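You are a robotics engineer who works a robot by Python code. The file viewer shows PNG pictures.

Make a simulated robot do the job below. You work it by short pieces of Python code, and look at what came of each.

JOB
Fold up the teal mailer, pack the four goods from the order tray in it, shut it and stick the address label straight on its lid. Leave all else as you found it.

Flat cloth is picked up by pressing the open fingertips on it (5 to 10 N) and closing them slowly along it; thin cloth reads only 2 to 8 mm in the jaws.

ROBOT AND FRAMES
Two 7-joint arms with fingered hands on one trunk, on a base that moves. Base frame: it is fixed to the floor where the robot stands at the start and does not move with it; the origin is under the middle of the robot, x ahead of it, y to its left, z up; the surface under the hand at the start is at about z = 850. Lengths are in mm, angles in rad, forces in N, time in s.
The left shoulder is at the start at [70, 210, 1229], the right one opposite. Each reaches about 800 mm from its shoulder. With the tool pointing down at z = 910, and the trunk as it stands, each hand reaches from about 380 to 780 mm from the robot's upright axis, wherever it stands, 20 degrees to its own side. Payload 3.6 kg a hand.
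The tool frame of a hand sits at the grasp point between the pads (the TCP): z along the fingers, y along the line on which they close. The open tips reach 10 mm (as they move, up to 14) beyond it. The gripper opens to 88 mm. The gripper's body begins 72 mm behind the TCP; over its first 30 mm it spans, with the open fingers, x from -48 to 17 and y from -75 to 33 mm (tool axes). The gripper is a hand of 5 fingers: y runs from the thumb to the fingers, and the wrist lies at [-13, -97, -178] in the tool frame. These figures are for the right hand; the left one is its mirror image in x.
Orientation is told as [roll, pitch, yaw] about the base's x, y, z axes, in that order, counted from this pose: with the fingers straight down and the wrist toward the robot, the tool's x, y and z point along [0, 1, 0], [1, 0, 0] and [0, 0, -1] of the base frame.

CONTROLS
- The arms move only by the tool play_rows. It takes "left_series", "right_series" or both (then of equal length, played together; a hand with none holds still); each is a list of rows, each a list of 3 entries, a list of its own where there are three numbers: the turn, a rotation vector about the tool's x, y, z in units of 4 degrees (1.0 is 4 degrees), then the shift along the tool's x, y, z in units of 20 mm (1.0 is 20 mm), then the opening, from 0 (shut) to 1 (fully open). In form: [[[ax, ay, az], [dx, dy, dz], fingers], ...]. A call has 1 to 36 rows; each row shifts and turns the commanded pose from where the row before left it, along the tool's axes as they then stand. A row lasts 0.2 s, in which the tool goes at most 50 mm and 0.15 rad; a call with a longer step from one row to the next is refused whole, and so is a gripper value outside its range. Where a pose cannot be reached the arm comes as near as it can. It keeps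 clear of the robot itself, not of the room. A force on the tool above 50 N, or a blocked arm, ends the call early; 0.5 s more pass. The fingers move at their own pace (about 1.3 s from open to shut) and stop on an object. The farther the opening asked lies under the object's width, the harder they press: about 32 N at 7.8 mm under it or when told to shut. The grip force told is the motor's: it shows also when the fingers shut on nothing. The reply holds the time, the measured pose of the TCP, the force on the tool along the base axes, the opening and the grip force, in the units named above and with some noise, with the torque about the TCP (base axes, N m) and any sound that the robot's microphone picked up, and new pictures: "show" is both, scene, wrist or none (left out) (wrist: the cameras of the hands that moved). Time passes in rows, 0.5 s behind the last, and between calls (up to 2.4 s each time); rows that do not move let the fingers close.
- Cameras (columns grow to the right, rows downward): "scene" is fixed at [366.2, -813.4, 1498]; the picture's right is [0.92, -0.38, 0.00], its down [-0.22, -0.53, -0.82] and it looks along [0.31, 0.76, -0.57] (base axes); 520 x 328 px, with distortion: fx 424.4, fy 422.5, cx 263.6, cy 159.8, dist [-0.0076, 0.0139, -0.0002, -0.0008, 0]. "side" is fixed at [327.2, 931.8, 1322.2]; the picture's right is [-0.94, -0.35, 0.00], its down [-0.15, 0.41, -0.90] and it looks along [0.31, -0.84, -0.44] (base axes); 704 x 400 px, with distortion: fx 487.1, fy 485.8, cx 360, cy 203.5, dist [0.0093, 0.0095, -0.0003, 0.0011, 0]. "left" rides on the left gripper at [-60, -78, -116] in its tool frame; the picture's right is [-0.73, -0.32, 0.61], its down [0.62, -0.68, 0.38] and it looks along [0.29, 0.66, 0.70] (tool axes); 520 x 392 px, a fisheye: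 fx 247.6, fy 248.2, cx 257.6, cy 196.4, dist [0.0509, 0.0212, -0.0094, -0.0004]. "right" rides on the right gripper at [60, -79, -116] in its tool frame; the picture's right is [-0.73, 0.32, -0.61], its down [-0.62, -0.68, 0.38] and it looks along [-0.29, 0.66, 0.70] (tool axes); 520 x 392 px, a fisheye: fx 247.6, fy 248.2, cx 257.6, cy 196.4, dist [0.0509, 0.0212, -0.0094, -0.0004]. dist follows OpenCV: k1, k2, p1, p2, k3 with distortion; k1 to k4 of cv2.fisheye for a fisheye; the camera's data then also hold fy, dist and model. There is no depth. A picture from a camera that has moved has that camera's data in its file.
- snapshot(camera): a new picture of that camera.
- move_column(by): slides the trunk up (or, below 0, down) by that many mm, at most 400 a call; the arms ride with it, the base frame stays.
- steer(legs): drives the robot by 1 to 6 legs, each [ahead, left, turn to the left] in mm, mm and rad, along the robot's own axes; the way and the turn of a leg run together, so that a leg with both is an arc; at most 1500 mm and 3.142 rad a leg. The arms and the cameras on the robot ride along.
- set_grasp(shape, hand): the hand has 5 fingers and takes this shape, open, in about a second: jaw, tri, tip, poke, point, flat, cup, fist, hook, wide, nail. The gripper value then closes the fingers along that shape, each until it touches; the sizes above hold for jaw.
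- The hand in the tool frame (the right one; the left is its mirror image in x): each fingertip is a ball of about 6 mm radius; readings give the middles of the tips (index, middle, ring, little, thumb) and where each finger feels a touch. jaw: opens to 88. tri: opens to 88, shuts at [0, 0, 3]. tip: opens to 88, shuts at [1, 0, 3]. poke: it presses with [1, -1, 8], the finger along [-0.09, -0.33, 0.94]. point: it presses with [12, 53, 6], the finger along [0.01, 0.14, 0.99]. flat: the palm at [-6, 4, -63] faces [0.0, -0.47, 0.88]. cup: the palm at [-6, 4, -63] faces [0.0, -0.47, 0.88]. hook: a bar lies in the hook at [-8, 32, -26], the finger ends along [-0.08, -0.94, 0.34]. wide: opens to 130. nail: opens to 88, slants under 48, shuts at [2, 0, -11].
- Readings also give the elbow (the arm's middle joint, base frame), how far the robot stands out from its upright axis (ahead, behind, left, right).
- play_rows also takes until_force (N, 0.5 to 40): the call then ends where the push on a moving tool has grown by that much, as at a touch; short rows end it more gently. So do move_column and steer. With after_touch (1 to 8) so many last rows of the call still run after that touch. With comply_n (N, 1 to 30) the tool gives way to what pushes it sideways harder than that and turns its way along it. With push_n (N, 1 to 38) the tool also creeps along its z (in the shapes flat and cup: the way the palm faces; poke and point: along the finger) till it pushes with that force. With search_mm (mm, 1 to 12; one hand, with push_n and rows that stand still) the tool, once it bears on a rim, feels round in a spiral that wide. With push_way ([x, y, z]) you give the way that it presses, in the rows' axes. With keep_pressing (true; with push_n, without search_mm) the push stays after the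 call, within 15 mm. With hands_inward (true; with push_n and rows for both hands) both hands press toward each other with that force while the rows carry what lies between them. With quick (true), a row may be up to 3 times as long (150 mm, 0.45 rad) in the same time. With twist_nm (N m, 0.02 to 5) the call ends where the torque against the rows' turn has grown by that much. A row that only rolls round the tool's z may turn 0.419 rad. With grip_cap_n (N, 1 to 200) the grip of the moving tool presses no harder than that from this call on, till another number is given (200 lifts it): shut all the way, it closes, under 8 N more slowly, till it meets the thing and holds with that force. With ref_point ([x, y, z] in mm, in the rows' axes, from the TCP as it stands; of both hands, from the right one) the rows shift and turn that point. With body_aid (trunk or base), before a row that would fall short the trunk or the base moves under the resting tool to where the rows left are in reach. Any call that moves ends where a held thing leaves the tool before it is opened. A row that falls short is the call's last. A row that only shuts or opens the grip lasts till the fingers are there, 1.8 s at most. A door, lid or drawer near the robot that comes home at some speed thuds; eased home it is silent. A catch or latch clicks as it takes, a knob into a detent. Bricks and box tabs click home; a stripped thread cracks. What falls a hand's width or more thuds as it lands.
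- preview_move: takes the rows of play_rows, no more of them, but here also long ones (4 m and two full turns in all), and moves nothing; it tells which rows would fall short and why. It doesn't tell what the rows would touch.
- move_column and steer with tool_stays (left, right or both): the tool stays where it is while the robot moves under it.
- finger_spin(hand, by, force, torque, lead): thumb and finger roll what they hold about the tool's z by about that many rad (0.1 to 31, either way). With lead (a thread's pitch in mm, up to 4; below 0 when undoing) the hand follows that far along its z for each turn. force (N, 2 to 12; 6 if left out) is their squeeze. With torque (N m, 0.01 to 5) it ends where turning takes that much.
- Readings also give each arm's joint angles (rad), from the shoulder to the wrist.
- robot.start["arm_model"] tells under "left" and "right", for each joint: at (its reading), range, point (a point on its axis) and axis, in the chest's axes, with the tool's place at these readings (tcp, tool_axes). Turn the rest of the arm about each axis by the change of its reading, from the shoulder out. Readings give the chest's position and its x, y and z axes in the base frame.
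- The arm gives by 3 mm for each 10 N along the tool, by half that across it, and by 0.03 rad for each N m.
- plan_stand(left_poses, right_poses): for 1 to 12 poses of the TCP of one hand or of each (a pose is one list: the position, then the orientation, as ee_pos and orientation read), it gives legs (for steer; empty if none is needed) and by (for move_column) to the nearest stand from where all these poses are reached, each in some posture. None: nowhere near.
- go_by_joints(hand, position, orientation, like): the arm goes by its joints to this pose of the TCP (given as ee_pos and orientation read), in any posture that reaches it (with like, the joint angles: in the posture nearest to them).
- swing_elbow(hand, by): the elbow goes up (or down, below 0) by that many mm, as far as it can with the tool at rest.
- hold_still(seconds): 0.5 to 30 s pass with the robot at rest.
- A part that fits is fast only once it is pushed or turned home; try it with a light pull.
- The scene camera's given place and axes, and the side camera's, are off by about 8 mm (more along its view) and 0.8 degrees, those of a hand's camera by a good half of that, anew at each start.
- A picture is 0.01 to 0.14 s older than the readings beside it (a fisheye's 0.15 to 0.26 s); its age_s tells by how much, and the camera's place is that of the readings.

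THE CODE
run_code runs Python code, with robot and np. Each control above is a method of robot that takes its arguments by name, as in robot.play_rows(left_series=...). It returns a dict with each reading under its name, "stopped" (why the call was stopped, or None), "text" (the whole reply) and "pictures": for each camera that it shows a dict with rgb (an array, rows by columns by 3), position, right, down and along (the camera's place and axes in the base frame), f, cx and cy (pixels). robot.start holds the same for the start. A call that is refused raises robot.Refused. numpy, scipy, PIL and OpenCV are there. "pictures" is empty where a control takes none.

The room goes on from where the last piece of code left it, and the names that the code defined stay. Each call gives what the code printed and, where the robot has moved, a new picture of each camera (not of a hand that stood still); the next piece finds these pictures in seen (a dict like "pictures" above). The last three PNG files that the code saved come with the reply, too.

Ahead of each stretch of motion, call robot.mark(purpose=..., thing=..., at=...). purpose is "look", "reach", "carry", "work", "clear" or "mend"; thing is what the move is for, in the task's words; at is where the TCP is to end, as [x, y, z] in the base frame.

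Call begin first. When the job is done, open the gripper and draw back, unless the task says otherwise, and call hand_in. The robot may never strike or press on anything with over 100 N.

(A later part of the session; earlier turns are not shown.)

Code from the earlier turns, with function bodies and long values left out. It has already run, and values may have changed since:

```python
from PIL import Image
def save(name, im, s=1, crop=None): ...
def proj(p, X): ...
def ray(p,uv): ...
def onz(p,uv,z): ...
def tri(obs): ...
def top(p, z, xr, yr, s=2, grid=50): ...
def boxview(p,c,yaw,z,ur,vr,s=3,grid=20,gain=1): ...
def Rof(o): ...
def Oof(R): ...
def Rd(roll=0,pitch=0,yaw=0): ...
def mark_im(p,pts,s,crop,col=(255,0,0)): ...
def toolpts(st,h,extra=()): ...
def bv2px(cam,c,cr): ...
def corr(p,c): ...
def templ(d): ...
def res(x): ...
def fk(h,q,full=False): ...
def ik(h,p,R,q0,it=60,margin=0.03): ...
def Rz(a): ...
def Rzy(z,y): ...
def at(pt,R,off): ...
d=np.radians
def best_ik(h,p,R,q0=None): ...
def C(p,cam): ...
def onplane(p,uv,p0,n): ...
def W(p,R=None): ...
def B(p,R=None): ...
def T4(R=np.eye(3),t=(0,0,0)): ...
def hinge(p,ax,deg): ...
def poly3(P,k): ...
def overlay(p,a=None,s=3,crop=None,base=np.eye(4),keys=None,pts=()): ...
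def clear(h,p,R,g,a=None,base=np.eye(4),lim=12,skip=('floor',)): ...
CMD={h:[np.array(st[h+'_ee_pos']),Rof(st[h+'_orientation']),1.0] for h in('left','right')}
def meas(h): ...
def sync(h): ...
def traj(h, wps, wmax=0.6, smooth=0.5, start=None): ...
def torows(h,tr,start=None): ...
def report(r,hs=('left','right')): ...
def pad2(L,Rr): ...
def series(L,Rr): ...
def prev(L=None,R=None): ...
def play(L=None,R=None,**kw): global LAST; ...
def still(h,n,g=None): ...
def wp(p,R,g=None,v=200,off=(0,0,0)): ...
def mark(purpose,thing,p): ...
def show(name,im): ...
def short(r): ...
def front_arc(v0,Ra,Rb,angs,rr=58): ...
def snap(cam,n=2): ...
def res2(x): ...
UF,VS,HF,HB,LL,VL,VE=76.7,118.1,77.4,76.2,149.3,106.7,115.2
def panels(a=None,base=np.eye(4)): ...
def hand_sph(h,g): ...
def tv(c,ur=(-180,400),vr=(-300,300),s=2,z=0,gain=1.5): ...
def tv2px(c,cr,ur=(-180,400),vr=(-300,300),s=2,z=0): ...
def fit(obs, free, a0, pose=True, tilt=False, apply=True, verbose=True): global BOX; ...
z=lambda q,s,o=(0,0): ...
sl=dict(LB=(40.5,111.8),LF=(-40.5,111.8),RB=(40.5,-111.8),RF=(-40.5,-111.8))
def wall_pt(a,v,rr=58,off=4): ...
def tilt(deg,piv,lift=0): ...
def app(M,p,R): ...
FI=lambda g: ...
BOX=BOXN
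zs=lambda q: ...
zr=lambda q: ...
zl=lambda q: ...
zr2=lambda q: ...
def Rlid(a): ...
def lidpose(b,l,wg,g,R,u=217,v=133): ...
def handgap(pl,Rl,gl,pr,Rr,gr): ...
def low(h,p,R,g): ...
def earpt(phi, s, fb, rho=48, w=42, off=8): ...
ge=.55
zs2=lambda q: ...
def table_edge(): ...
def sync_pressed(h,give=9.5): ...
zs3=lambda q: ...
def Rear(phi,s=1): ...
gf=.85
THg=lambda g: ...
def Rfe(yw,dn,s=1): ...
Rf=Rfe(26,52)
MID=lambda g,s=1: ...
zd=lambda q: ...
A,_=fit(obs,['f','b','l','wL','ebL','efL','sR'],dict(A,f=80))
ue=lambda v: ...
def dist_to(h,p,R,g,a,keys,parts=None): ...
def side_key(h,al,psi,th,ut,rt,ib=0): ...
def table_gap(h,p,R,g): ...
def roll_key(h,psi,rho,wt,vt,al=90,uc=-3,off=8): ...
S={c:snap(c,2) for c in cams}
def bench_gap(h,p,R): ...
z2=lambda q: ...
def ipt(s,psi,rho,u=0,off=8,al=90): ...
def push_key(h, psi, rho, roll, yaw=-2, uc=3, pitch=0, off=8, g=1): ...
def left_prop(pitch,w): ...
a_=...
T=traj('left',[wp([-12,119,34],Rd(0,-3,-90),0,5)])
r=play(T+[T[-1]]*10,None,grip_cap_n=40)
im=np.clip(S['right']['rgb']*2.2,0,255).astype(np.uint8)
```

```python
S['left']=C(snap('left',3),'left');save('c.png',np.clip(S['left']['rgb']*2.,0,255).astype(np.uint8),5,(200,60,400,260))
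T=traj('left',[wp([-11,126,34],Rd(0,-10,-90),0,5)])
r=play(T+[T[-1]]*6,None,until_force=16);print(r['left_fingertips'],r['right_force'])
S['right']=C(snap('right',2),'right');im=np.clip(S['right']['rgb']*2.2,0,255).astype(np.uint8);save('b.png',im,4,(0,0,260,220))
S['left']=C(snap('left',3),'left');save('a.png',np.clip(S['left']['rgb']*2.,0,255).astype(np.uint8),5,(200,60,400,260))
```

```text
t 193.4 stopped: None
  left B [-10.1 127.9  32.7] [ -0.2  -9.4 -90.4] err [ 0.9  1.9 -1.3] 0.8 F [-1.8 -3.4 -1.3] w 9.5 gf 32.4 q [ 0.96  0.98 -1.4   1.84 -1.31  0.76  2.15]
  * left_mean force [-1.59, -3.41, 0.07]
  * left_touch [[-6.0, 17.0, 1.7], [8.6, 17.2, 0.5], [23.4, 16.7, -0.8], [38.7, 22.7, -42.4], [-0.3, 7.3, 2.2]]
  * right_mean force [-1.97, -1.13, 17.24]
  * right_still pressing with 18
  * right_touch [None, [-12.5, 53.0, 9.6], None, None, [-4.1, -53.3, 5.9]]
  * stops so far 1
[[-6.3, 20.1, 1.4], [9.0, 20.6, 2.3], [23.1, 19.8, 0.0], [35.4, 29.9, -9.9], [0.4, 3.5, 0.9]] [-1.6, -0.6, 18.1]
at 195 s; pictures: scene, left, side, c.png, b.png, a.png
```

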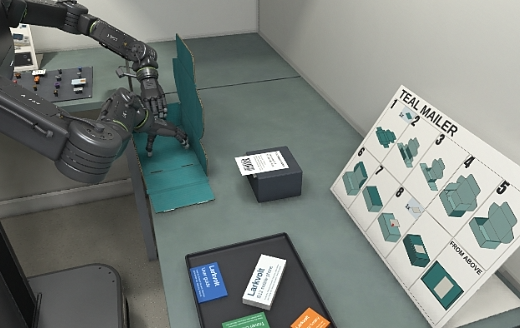

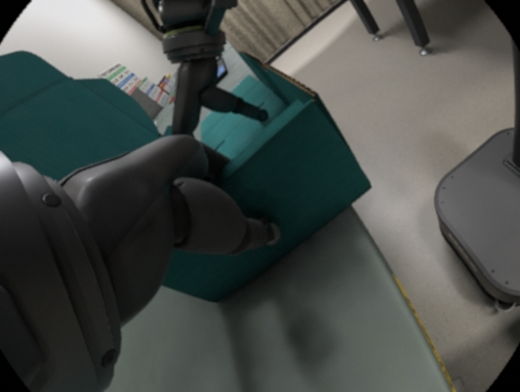

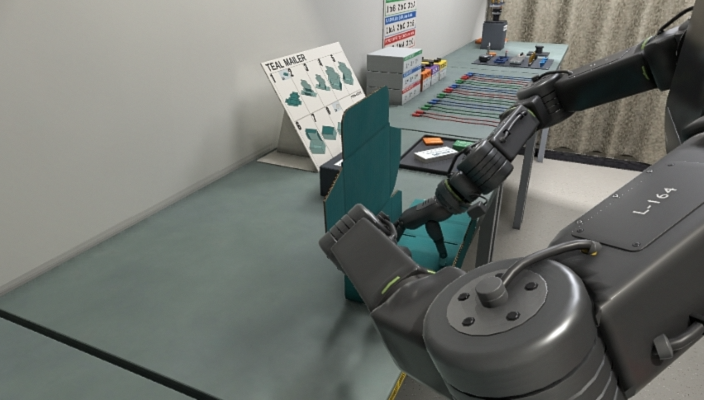

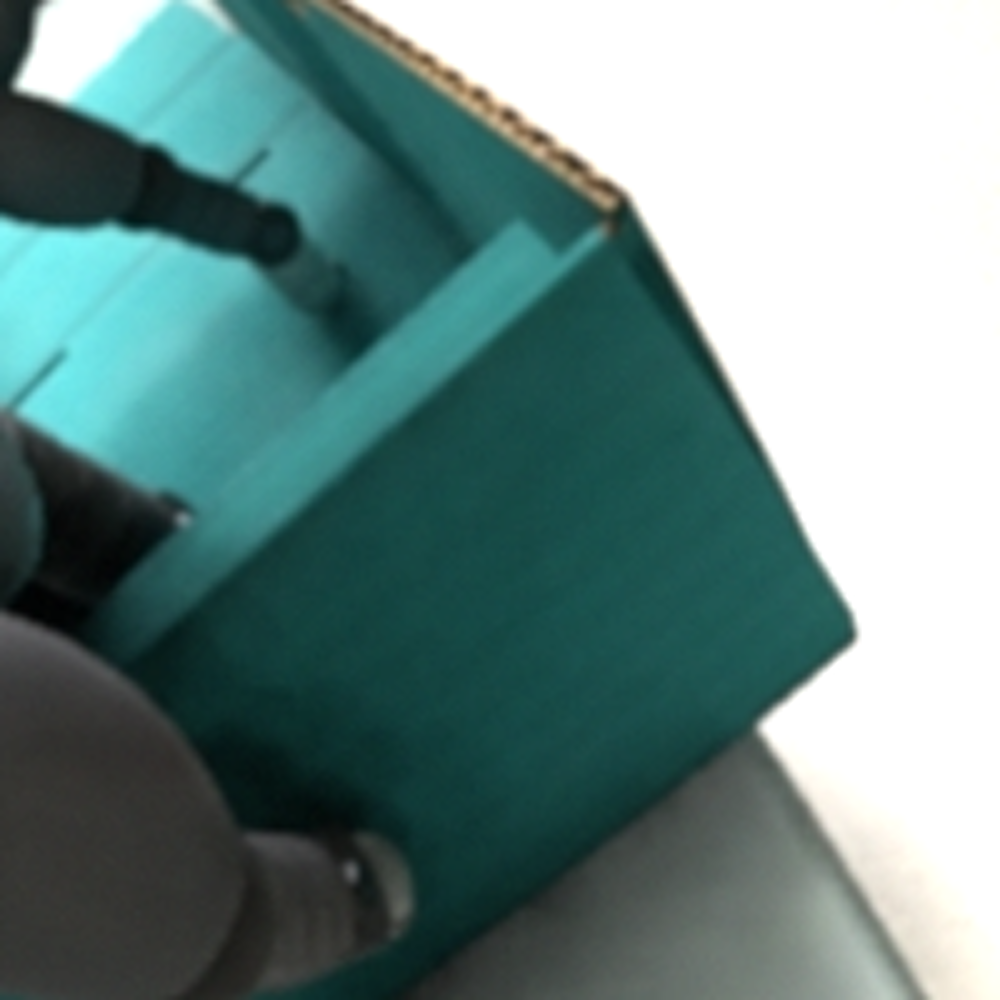

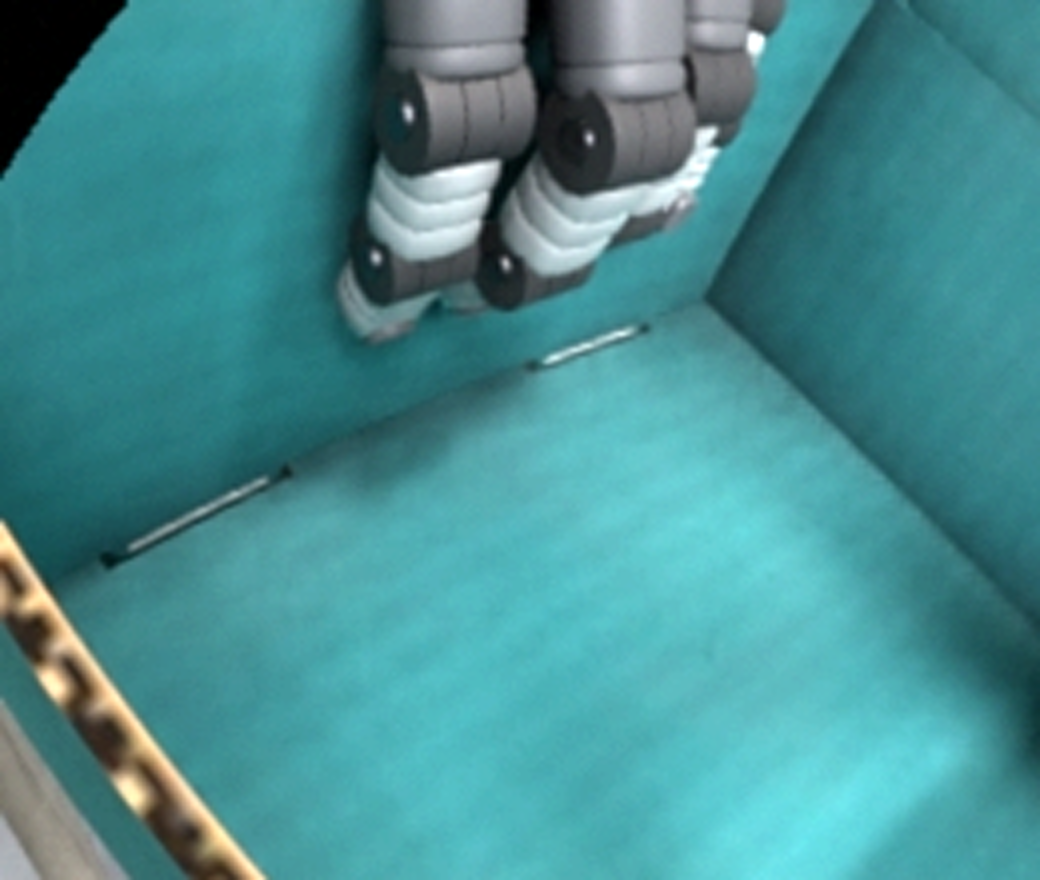

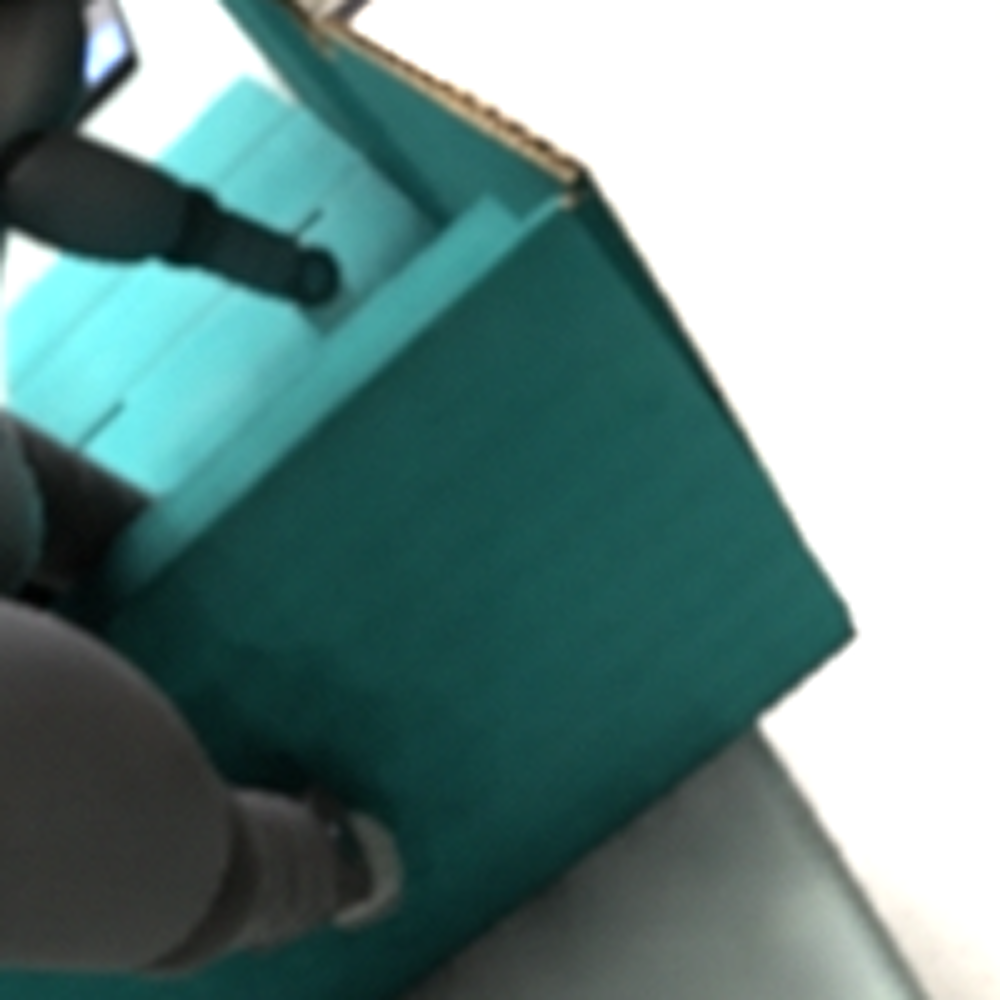

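```python
print([l for l in r['text'].split('\n') if not l.startswith(('left_','right_'))])
S['right']=C(snap('right',6),'right');im=np.clip(S['right']['rgb']*2.2,0,255).astype(np.uint8);save('b.png',im,7,(15,65,175,155))
```

```text
['time_s: 193.4', "left joints allow a turn about the tool's z of: [4.712, -0.349]", 'trunk travel left (down, up): [-764.0, 176.0]', 'robot x, y, heading: [52.2, 265.4, -0.084]', 'stands out: [520.0, 267.0, 518.0, 415.0]', 'chest position: [49.6, 265.1, 1228.6]', 'chest axes: [[0.9966, -0.0819, -0.0005], [0.0819, 0.9966, 0.0002], [0.0005, -0.0002, 1.0]]', 'stops so far: 1']
at 197 s; pictures: b.png
```

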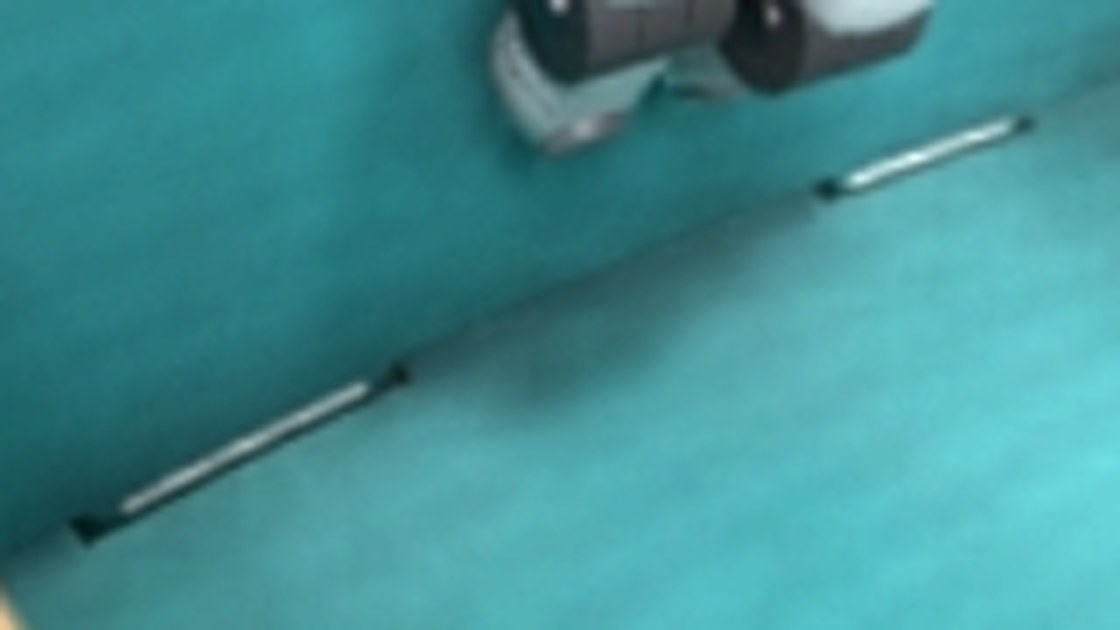

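```python
T=traj('left',[wp([-11,124,32],Rd(0,-2,-90),0,8)],wmax=.12)
r=play(T+[T[-1]]*3,None);print(r['left_fingertips'],r['right_force'])
print([l for l in r['text'].split('\n') if not l.startswith(('left_','right_'))])
S['right']=C(snap('right',4),'right');im=np.clip(S['right']['rgb']*2.2,0,255).astype(np.uint8);save('b.png',im,7,(15,65,175,155))
```

```text
t 201.3 stopped: None
  left B [-10.8 125.8  31.9] [ -0.1  -2.2 -89.9] err [ 0.2  1.8 -0.1] 0.2 F [-0.7  1.8  2.7] w 9.5 gf 31.9 q [ 1.05  0.94 -1.46  1.87 -1.49  0.82  2.37]
  * left_mean force [-0.49, 2.48, 3.31]
  * left_touch [[-3.3, 15.5, 1.8], [8.1, 16.9, 0.0], [22.8, 16.0, -2.1], None, [0.5, 7.1, 0.5]]
  * right_mean force [-1.89, -1.18, 17.3]
  * right_still pressing with 18
  * right_touch [None, [-12.7, 52.0, 9.2], None, None, [-4.1, -54.0, 5.5]]
  * stops so far 1
[[-3.8, 18.9, 2.4], [9.1, 20.4, 0.1], [23.7, 19.9, -1.3], [36.2, 21.7, -9.9], [-0.1, 3.3, 1.5]] [-0.8, -1.1, 17.9]
['time_s: 201.3', "left joints allow a turn about the tool's z of: [5.76, -0.349]", 'trunk travel left (down, up): [-764.0, 176.0]', 'robot x, y, heading: [52.2, 265.4, -0.084]', 'stands out: [520.0, 267.0, 510.0, 414.0]', 'chest position: [49.8, 267.0, 1228.2]', 'chest axes: [[0.9966, -0.0819, -0.0002], [0.0819, 0.9966, -0.0008], [0.0002, 0.0008, 1.0]]', 'stops so far: 1']
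at 202 s; pictures: scene, left, side, b.png
```

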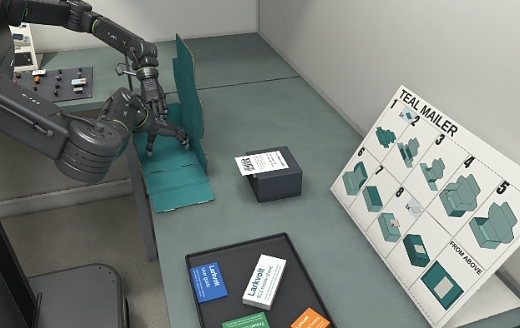

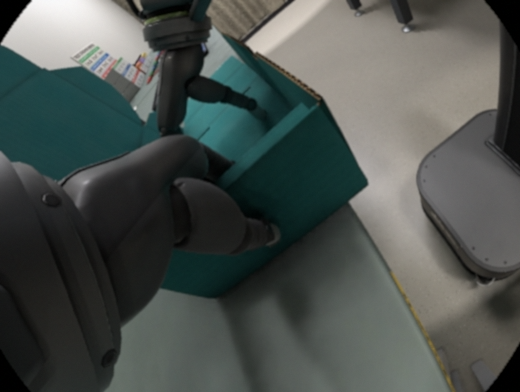

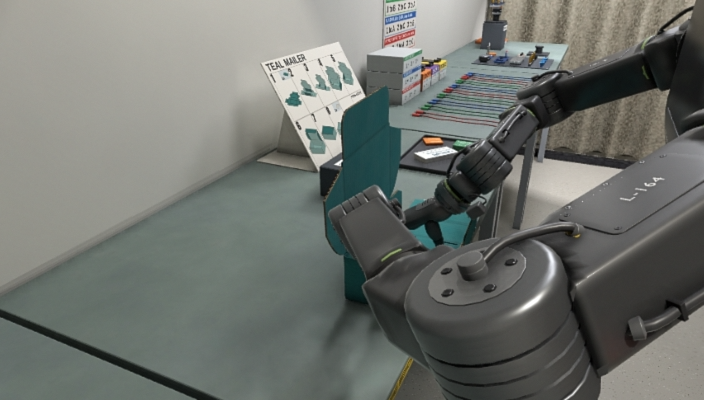

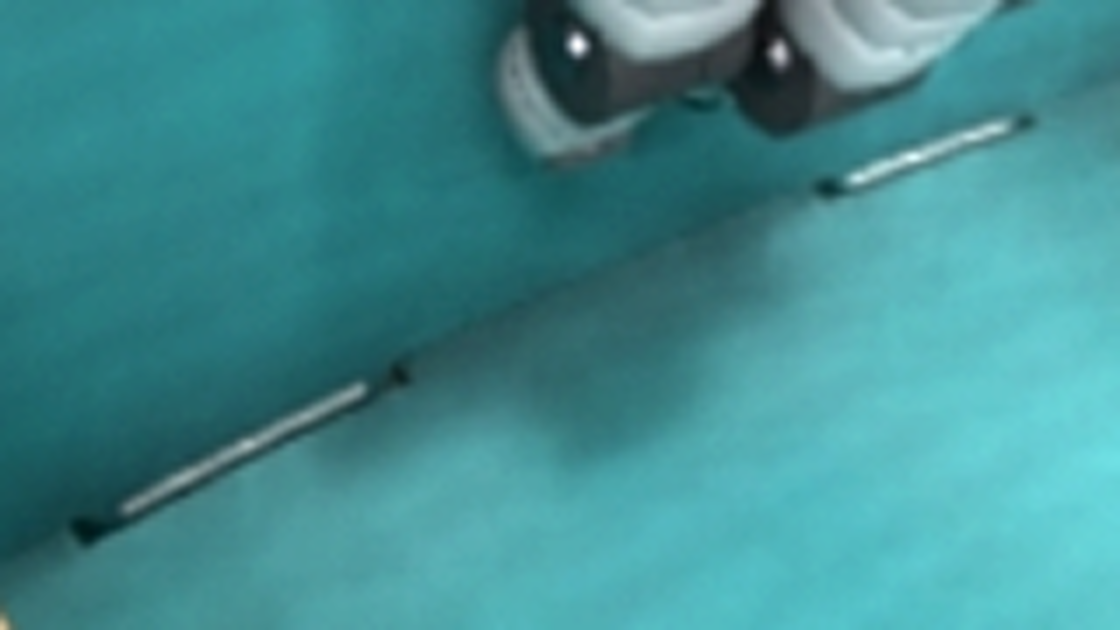

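```python
A.update(sL=89,iL=180,f=87,efL=90,ebL=90)
for c in ['scene','right','side']: S[c]=C(snap(c,4),c)
Image.fromarray(overlay(S['scene'],A,6,crop=(110,90,260,230))).save('a.png')
Image.fromarray(overlay(S['right'],A,2,keys=['floor','iL','sR','back'])).save('b.png')
print(sl)
FIh=lambda h,g:np.array([5. if h=='right' else -5.,6+43.5*g,2.5])
for g in (.15,):
  for phi in (-15,0,30,60,90,110,121):
    R=Rear(phi,-1);p=earpt(phi,-1,1)-R@FIh('right',g);a={**A,'ebR':max(phi,0)}
    print('b',phi,p.round(),clear('right',p,R,g,a,lim=8),low('right',p,R,g))
  for phi in (-15,0,30,60,90,110,121):
    R=Rfe(26,52,-1);p=earpt(phi,-1,-1)-R@MID(g,-1);a={**A,'ebR':90,'efR':max(phi,0)}
    print('f',phi,p.round(),clear('right',p,R,g,a,lim=8),low('right',p,R,g))
```

```text
{'LB': (40.5, 111.8), 'LF': (-40.5, 111.8), 'RB': (40.5, -111.8), 'RF': (-40.5, -111.8)}
b -15 [  84. -162.   39.] {'ebR': ('thumb', 1.1)} 9
b 0 [  72. -166.   39.] {'ebR': ('ring', -3.7), 'sR': ('little', 7.9)} 9
b 30 [  46. -163.   40.] {'ebR': ('index', -1.2)} 11
b 60 [  26. -148.   40.] {'ebR': ('index', -0.7)} 14
b 90 [  15. -125.   40.] {'ebR': ('thumb', -2.9)} 17
b 110 [  15. -107.   41.] {'ebR': ('index', 0.5)} 19
b 121 [ 18. -98.  41.] {'ebR': ('index', 0.7)} 20
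f -15 [-106. -149.   50.] {'efR': ('index', -2.2)} 30
f 0 [ -94. -153.   50.] {'efR': ('middle', -7.3)} 30
f 30 [ -69. -151.   50.] {'efR': ('index', -6.9)} 30
f 60 [ -48. -136.   50.] {'efR': ('index', -7.2)} 30
f 90 [ -38. -113.   50.] {'front': ('thumb', 5.3), 'efR': ('thumb', -7.8)} 30
f 110 [-38. -96.  50.] {'front': ('thumb', 1.8), 'efR': ('index', -6.6)} 30
f 121 [-40. -87.  50.] {'front': ('thumb', 0.1), 'efR': ('index', -4.5)} 30
at 205 s; pictures: a.png, b.png
```

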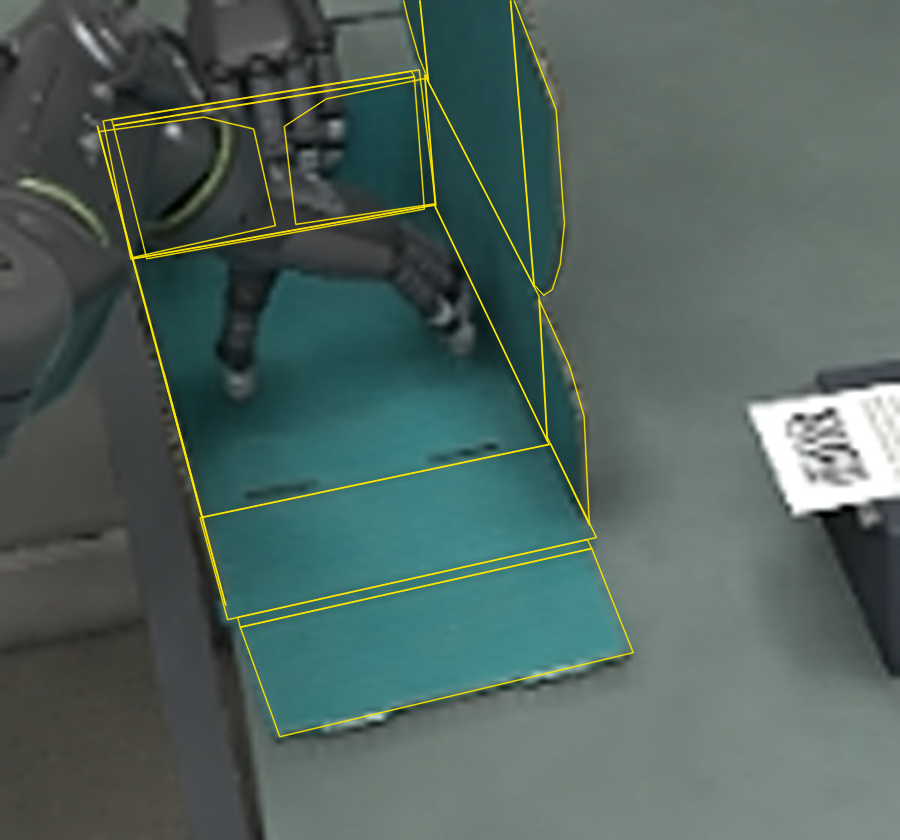

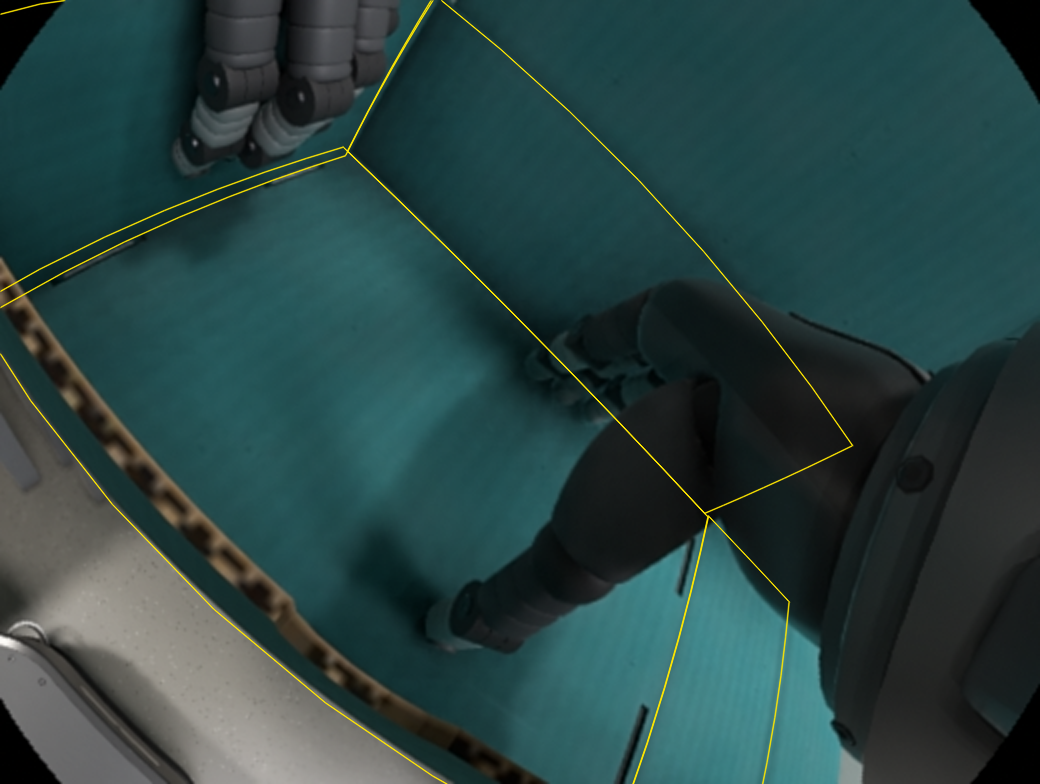

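```python
import linecache
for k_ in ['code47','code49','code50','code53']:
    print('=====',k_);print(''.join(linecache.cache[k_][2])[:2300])
print(ge,gf,np.degrees(Oof(Rf)))
```

```text
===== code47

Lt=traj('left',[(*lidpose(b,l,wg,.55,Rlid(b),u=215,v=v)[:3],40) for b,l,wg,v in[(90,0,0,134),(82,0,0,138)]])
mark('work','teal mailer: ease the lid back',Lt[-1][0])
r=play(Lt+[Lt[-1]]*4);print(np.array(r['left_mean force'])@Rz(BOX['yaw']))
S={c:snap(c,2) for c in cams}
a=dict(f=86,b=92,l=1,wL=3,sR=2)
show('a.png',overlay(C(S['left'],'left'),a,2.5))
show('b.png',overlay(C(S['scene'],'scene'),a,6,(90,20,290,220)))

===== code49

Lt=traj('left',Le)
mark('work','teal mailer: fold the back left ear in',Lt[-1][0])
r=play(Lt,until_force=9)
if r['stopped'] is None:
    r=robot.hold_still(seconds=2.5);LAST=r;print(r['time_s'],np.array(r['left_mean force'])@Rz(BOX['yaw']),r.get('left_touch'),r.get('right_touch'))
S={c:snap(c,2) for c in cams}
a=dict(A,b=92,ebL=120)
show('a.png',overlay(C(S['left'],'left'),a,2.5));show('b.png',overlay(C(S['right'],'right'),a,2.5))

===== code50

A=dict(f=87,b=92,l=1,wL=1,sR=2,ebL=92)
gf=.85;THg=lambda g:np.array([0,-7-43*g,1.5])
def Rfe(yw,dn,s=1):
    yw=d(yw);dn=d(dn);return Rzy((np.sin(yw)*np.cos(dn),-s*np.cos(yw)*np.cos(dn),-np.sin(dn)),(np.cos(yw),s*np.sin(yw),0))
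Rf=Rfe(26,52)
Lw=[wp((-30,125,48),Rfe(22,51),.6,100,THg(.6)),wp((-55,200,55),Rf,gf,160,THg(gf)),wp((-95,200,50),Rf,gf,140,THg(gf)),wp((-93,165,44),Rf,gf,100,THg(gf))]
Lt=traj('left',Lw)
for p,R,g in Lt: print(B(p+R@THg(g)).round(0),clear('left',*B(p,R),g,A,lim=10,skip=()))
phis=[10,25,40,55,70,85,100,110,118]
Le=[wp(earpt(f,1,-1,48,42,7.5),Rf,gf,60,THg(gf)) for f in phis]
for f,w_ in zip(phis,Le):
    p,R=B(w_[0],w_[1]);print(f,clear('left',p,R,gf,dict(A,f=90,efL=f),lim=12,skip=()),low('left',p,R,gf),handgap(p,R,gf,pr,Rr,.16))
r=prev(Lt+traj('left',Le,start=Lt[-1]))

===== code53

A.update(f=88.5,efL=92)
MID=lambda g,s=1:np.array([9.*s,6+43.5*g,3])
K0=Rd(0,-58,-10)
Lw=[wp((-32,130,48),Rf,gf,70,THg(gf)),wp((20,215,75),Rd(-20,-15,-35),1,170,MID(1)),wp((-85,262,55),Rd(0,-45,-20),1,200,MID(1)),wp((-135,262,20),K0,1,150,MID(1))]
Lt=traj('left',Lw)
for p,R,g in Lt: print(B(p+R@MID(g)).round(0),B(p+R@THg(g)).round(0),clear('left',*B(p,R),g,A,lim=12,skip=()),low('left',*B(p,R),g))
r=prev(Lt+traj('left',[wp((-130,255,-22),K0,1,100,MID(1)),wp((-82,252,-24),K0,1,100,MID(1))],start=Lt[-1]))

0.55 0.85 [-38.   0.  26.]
at 205 s; pictures: none, as the robot has not moved
```

```python
sync_pressed('right',6)
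Rt=traj('right',[wp((-2,-25,40),Rd(6,2,10),.9,110),wp((-10,-45,100),Rd(20,3,10),.7,170),wp((0,-130,120),Rd(42,0,10),ge,190),wp((25,-205,112),Rear(0,-1),ge,170)])
for p,R,g in Rt: print(B(p).round(0),clear('right',*B(p,R),g,A,lim=12))
def rot_about(pose,c,ang,shift=(0,0,0)):
    Q=Rz(ang);return (c+Q@(pose[0]-c)+np.array(shift),Q@pose[1],pose[2])
Pc=W((-5,115,0));n0=6
Lt=still('left',n0)+traj('left',[(*rot_about(CMD['left'],Pc,d(-6.3),(0,0,1.0)),30)],wmax=.09)
print(len(Lt),len(Rt));prev(Lt,Rt)
mark('reach','right back ear of the mailer (left hand turns the mailer)',Rt[-1][0])
r=play(Lt,Rt)
for c in ['scene','right','side','left']: S[c]=C(snap(c,3),c)
BOXp=dict(BOX);BOX=dict(c=Pc+Rz(d(-6))@(BOX['c']-Pc),yaw=BOX['yaw']+d(-6))
Image.fromarray(overlay(S['scene'],A,6,crop=(110,90,260,230))).save('a.png')
Image.fromarray(overlay(S['right'],A,2)).save('b.png')
```

```text
[  2. -22.  14.] {}
[ -1. -25.  34.] {}
[ -5. -32.  60.] {}
[ -8. -42.  87.] {}
[ -8. -61. 103.] {}
[ -5. -85. 110.] {}
[  -2. -111.  115.] {}
[   2. -135.  119.] {}
[   8. -155.  117.] {}
[  15. -175.  115.] {}
[  21. -194.  113.] {}
[  25. -205.  112.] {}
14 12
preview 14 12 every row is in reach
left fingertips at the last pose, as now bent (base frame): [[482.0, 335.0, 883.0], [495.0, 333.0, 885.0], [509.0, 331.0, 887.0], [522.0, 328.0, 895.0], [488.0, 351.0, 884.0]]
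right fingertips at the last pose, as now bent (base frame): [[568.0, 15.0, 966.0], [568.0, 9.0, 954.0], [566.0, -2.0, 943.0], [559.0, -22.0, 942.0], [470.0, 29.0, 963.0]]
t 211.2 stopped: None
  left B [ -8.3 126.6  32.1] [ -0.2  -2.2 -96.3] err [ 1.7  2.  -0.9] 0.3 F [ 1.5 -0.7  1.8] w 10.1 gf 31.7 q [ 1.05  0.92 -1.44  1.82 -1.41  0.89  2.21]
  right B [  24.3 -209.   109.7] [ 57.2  -0.1 -10.2] err [-0.7 -4.  -2.3] 0.3 F [-0.3  0.6  0.4] w 47.0 gf 0.1 q [ 0.86  1.33 -1.36  1.97  1.78 -0.08  0.61]
  * left_touch [[-5.2, 18.3, 2.3], [8.9, 15.8, 0.1], [23.0, 13.8, -1.4], None, [-0.4, 7.3, 0.5]]
  * stops so far 1
at 211 s; pictures: scene, right, left, side, a.png, b.png
```

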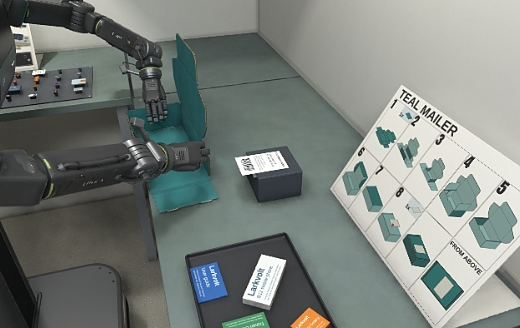

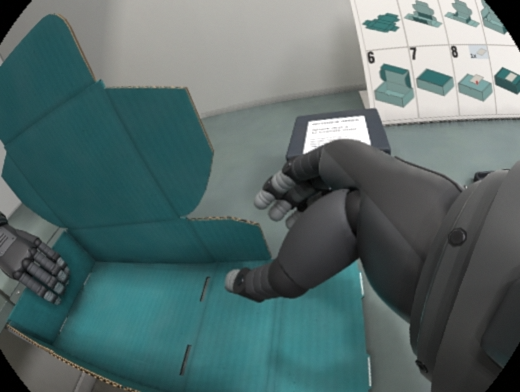

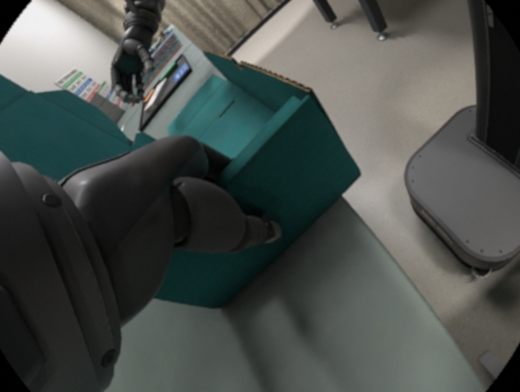

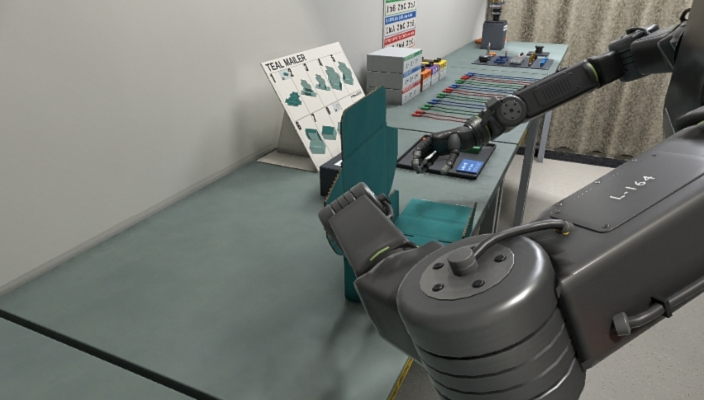

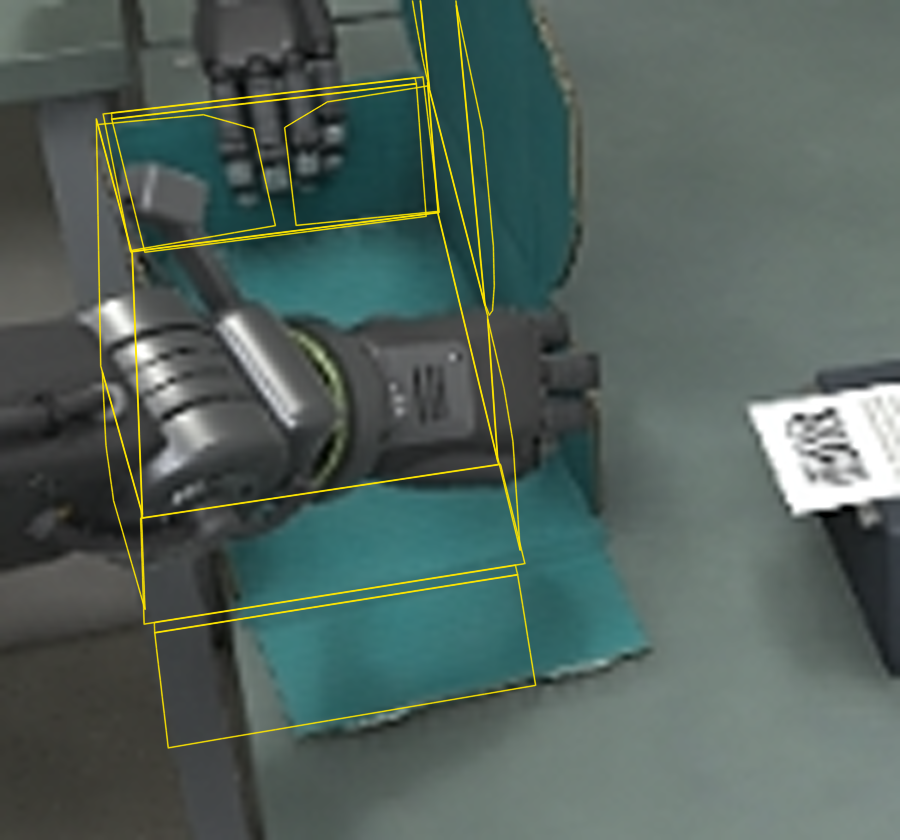

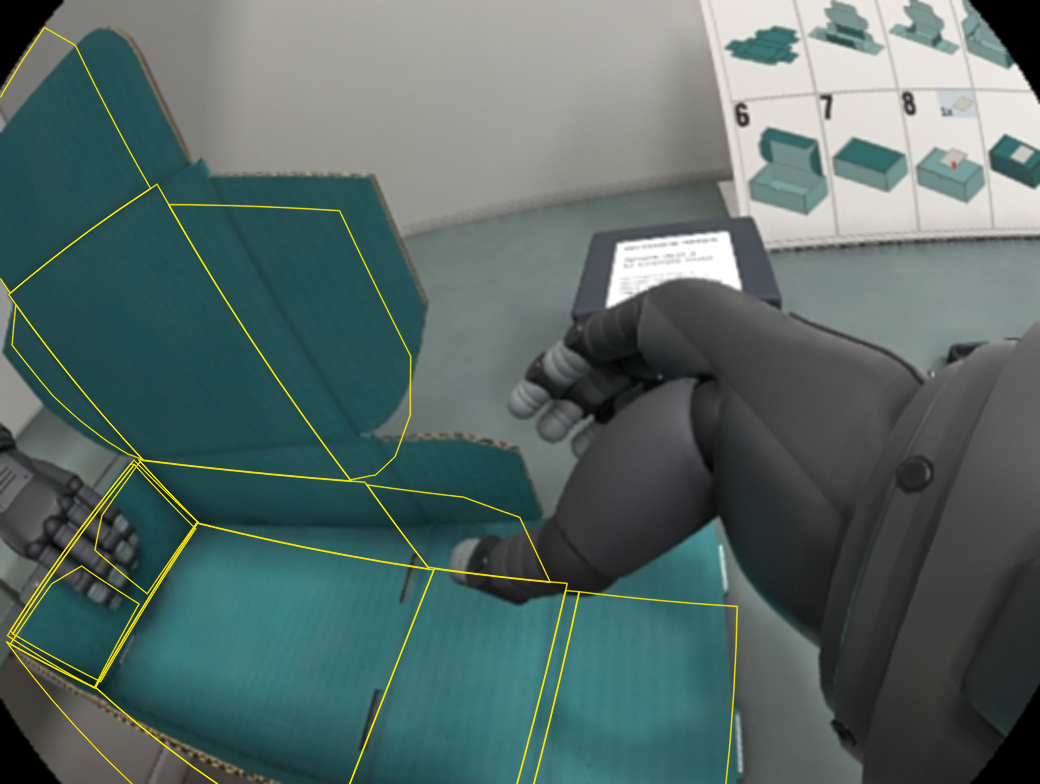

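```python
BOX=dict(BOXp)
zs4=lambda q:z(q,6,(110,90))
obs=[('right','floor',(40.5,-111.8),z2((408,578))),('right','floor',(-40.5,-111.8),z2((369.5,719))),('right','ebR',(79,-187),z2((541,519))),('right','wR',(UF+HB+119,-175),z2((374,176))),
('scene','iR',(70.2,-277.5),zs4((650,648))),('scene','iR',(-70.2,-277.5),zs4((298,738))),('right','floor',(UF,111),z2((190,524)))]
a_,_=fit(obs,['b','l'],A,apply=True)
A.update(b=a_['b'],l=a_['l'])
Image.fromarray(overlay(S['right'],A,2)).save('b.png')
Image.fromarray(overlay(S['scene'],A,6,crop=(110,90,260,230))).save('a.png')
print(table_edge())
```

```text
shift [-0.6 -1.3  0.   0.   0.   2.5] {'b': 99.5, 'l': -21.7} res [-0.5 -0.5  0.1 -0.  -0.4 -2.   0.   0.  -1.7  2.  -0.5  1.9  0.9  1.5]
BOX [495.61 225.79 852.8 ] 2.0466235238381287
[[ -99.73 -278.07    0.  ]
 [ -63.81   19.78    0.  ]
 [ -27.89  317.62    0.  ]]
at 211 s; pictures: b.png, a.png
```

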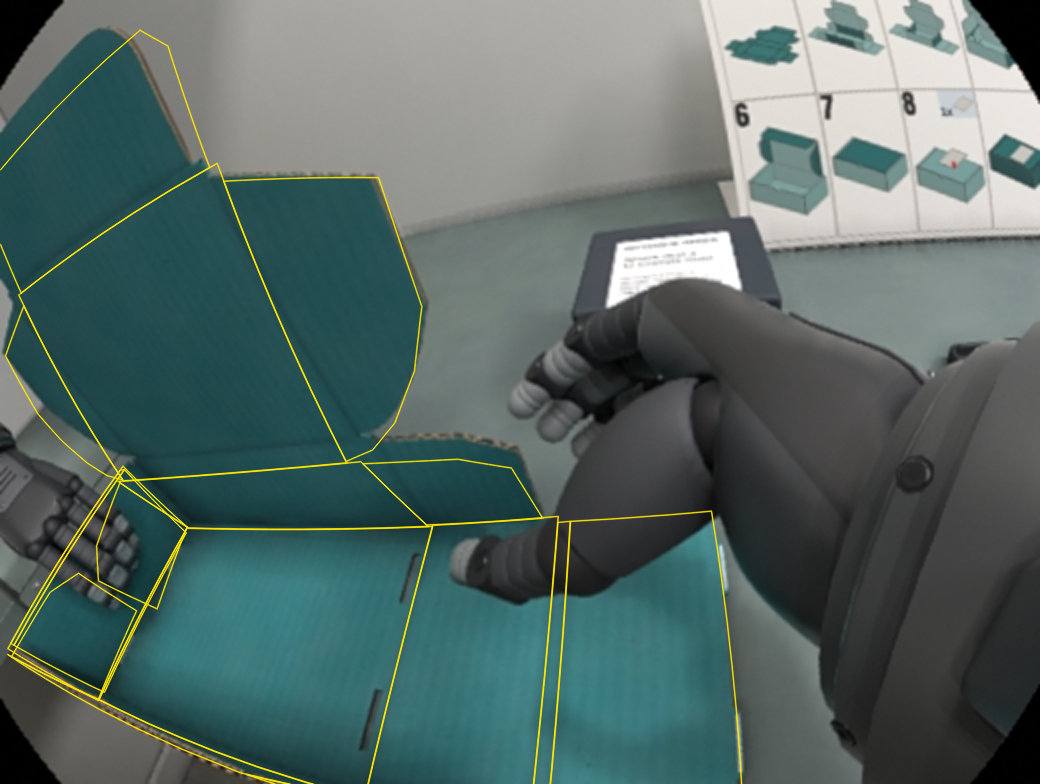

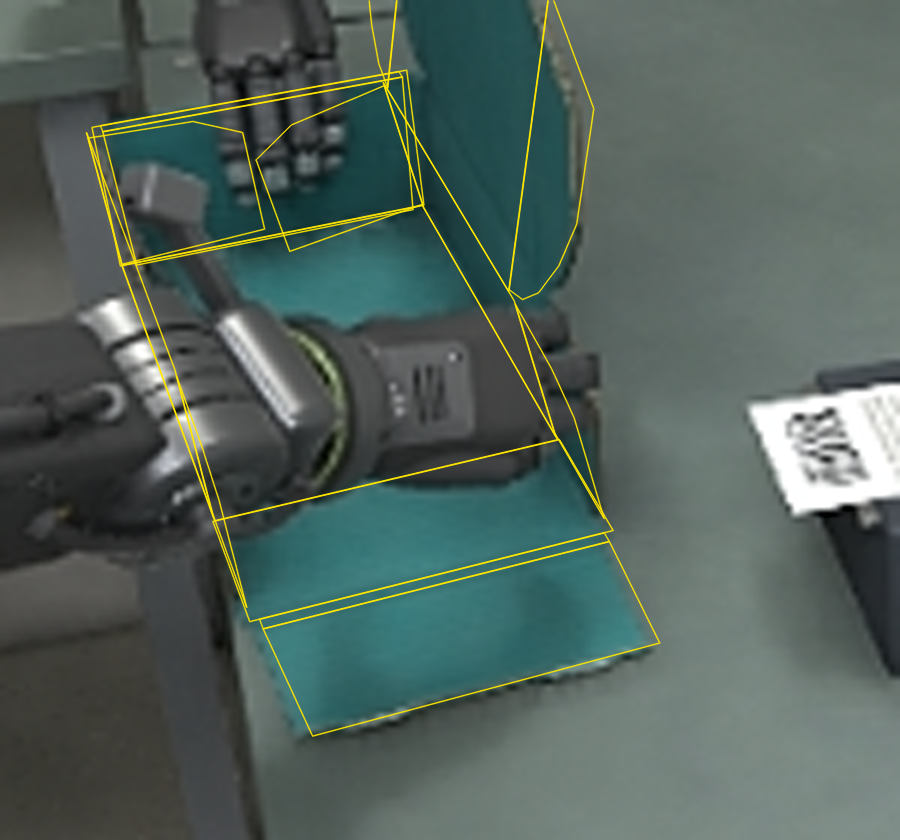

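```python
BOX=dict(BOXp);A.update(b=88,l=1)
obs+=[('right','back',(UF+HB,-VE),z2((380,436))),('right','lid',(UF+HB+LL,-VL),z2((202,161))),('scene','wR',((UF+HB+68,-175),(UF+HB+119,-175)),zs4((572,100))),('scene','floor',(UF,111),zs4((432,215)))]
a_,_=fit(obs,['b','l'],A,apply=True)
A.update(b=a_['b'],l=a_['l'])
Image.fromarray(overlay(S['right'],A,2)).save('b.png')
Image.fromarray(overlay(S['scene'],A,6,crop=(110,90,260,230))).save('a.png')
print(table_edge())
```

```text
shift [ 0.4 -1.3 -0.   0.3  0.   2.1] {'b': 87.7, 'l': -0.7} res [-0.  -0.4  0.1 -0.1  0.4 -1.5 -1.3 -2.4 -2.1  2.7 -1.   2.3  1.4  0.4 -5.1 -0.5  0.  -0.5  0.4 -1.7  2.6]
BOX [496.64 225.83 852.8 ] 1.5874930094247446
[[ -98.53 -278.87    0.  ]
 [ -65.     19.25    0.  ]
 [ -31.46  317.37    0.  ]]
at 211 s; pictures: b.png, a.png
```

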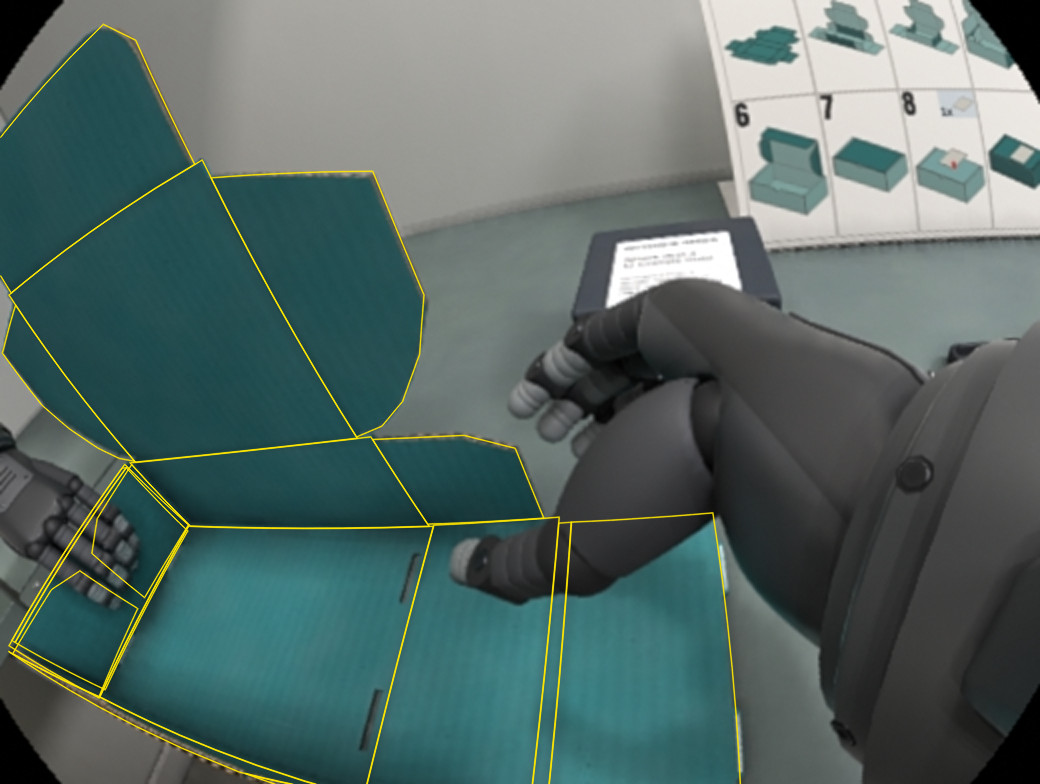

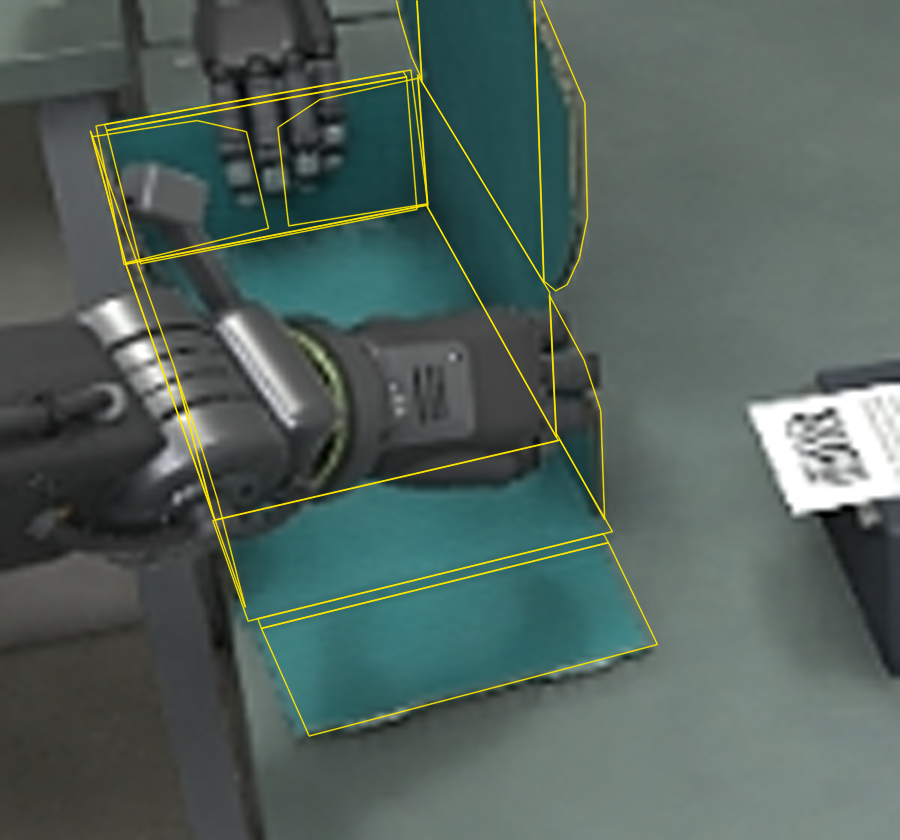

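```python
A.update(b=88,l=0)
FIr=lambda g:FIh('right',g)
Rt=traj('right',[wp((97,-197,95),Rear(0,-1),ge,90,FIr(ge)),wp((92,-163,46),Rear(0,-1),ge,70,FIr(ge))])
for p,R,g in Rt: print(B(p).round(0),clear('right',*B(p,R),g,A,lim=12,skip=()))
pc,Rc=B(CMD['left'][0],CMD['left'][1]);print(pc)
Lt=traj('left',[wp((pc[0],117,35),Rd(0,-2,-92),.45,25)])
mark('reach','right back ear of the mailer',Rt[-1][0])
r=play(Lt,Rt)
for c in ['scene','right','left']: S[c]=C(snap(c,2),c)
Image.fromarray(overlay(S['scene'],A,6,crop=(110,90,260,230),keys=['floor','iL','sL','iR'])).save('a.png')
Image.fromarray(overlay(S['right'],A,2,keys=['floor','iL','ebR'])).save('b.png')
```

```text
[  25. -203.  109.] {}
[  40. -201.  103.] {}
[  54. -198.   97.] {}
[  65. -195.   90.] {}
[  65. -188.   80.] {}
[  64. -181.   69.] {'ebR': ('middle', 6.8)}
[  63. -173.   59.] {'ebR': ('ring', 5.1)}
[  62. -167.   49.] {'ebR': ('ring', 3.8)}
[  62. -163.   43.] {'ebR': ('ring', 3.4)}
[ -5.82 126.19  33.  ]
t 214.3 stopped: None
  left B [ -5.9 119.7  32.9] [  0.1  -2.2 -91.9] err [-0.1  2.7 -2.1] 0.2 F [-1.   0.5  0.7] w 41.0 gf 0.1 q [ 1.05  0.93 -1.46  1.88 -1.51  0.81  2.4 ]
  right B [  61.5 -166.3   43.4] [ 57.1   0.1 -10.5] err [-0.2 -3.7  0.2] 0.5 F [-0.3 -0.5  0.1] w 46.9 gf 0.1 q [ 0.78  1.04 -1.33  1.7   1.84 -0.08  0.44]
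  * heard click, click
  * stops so far 1
at 214 s; pictures: scene, right, left, side, a.png, b.png
```

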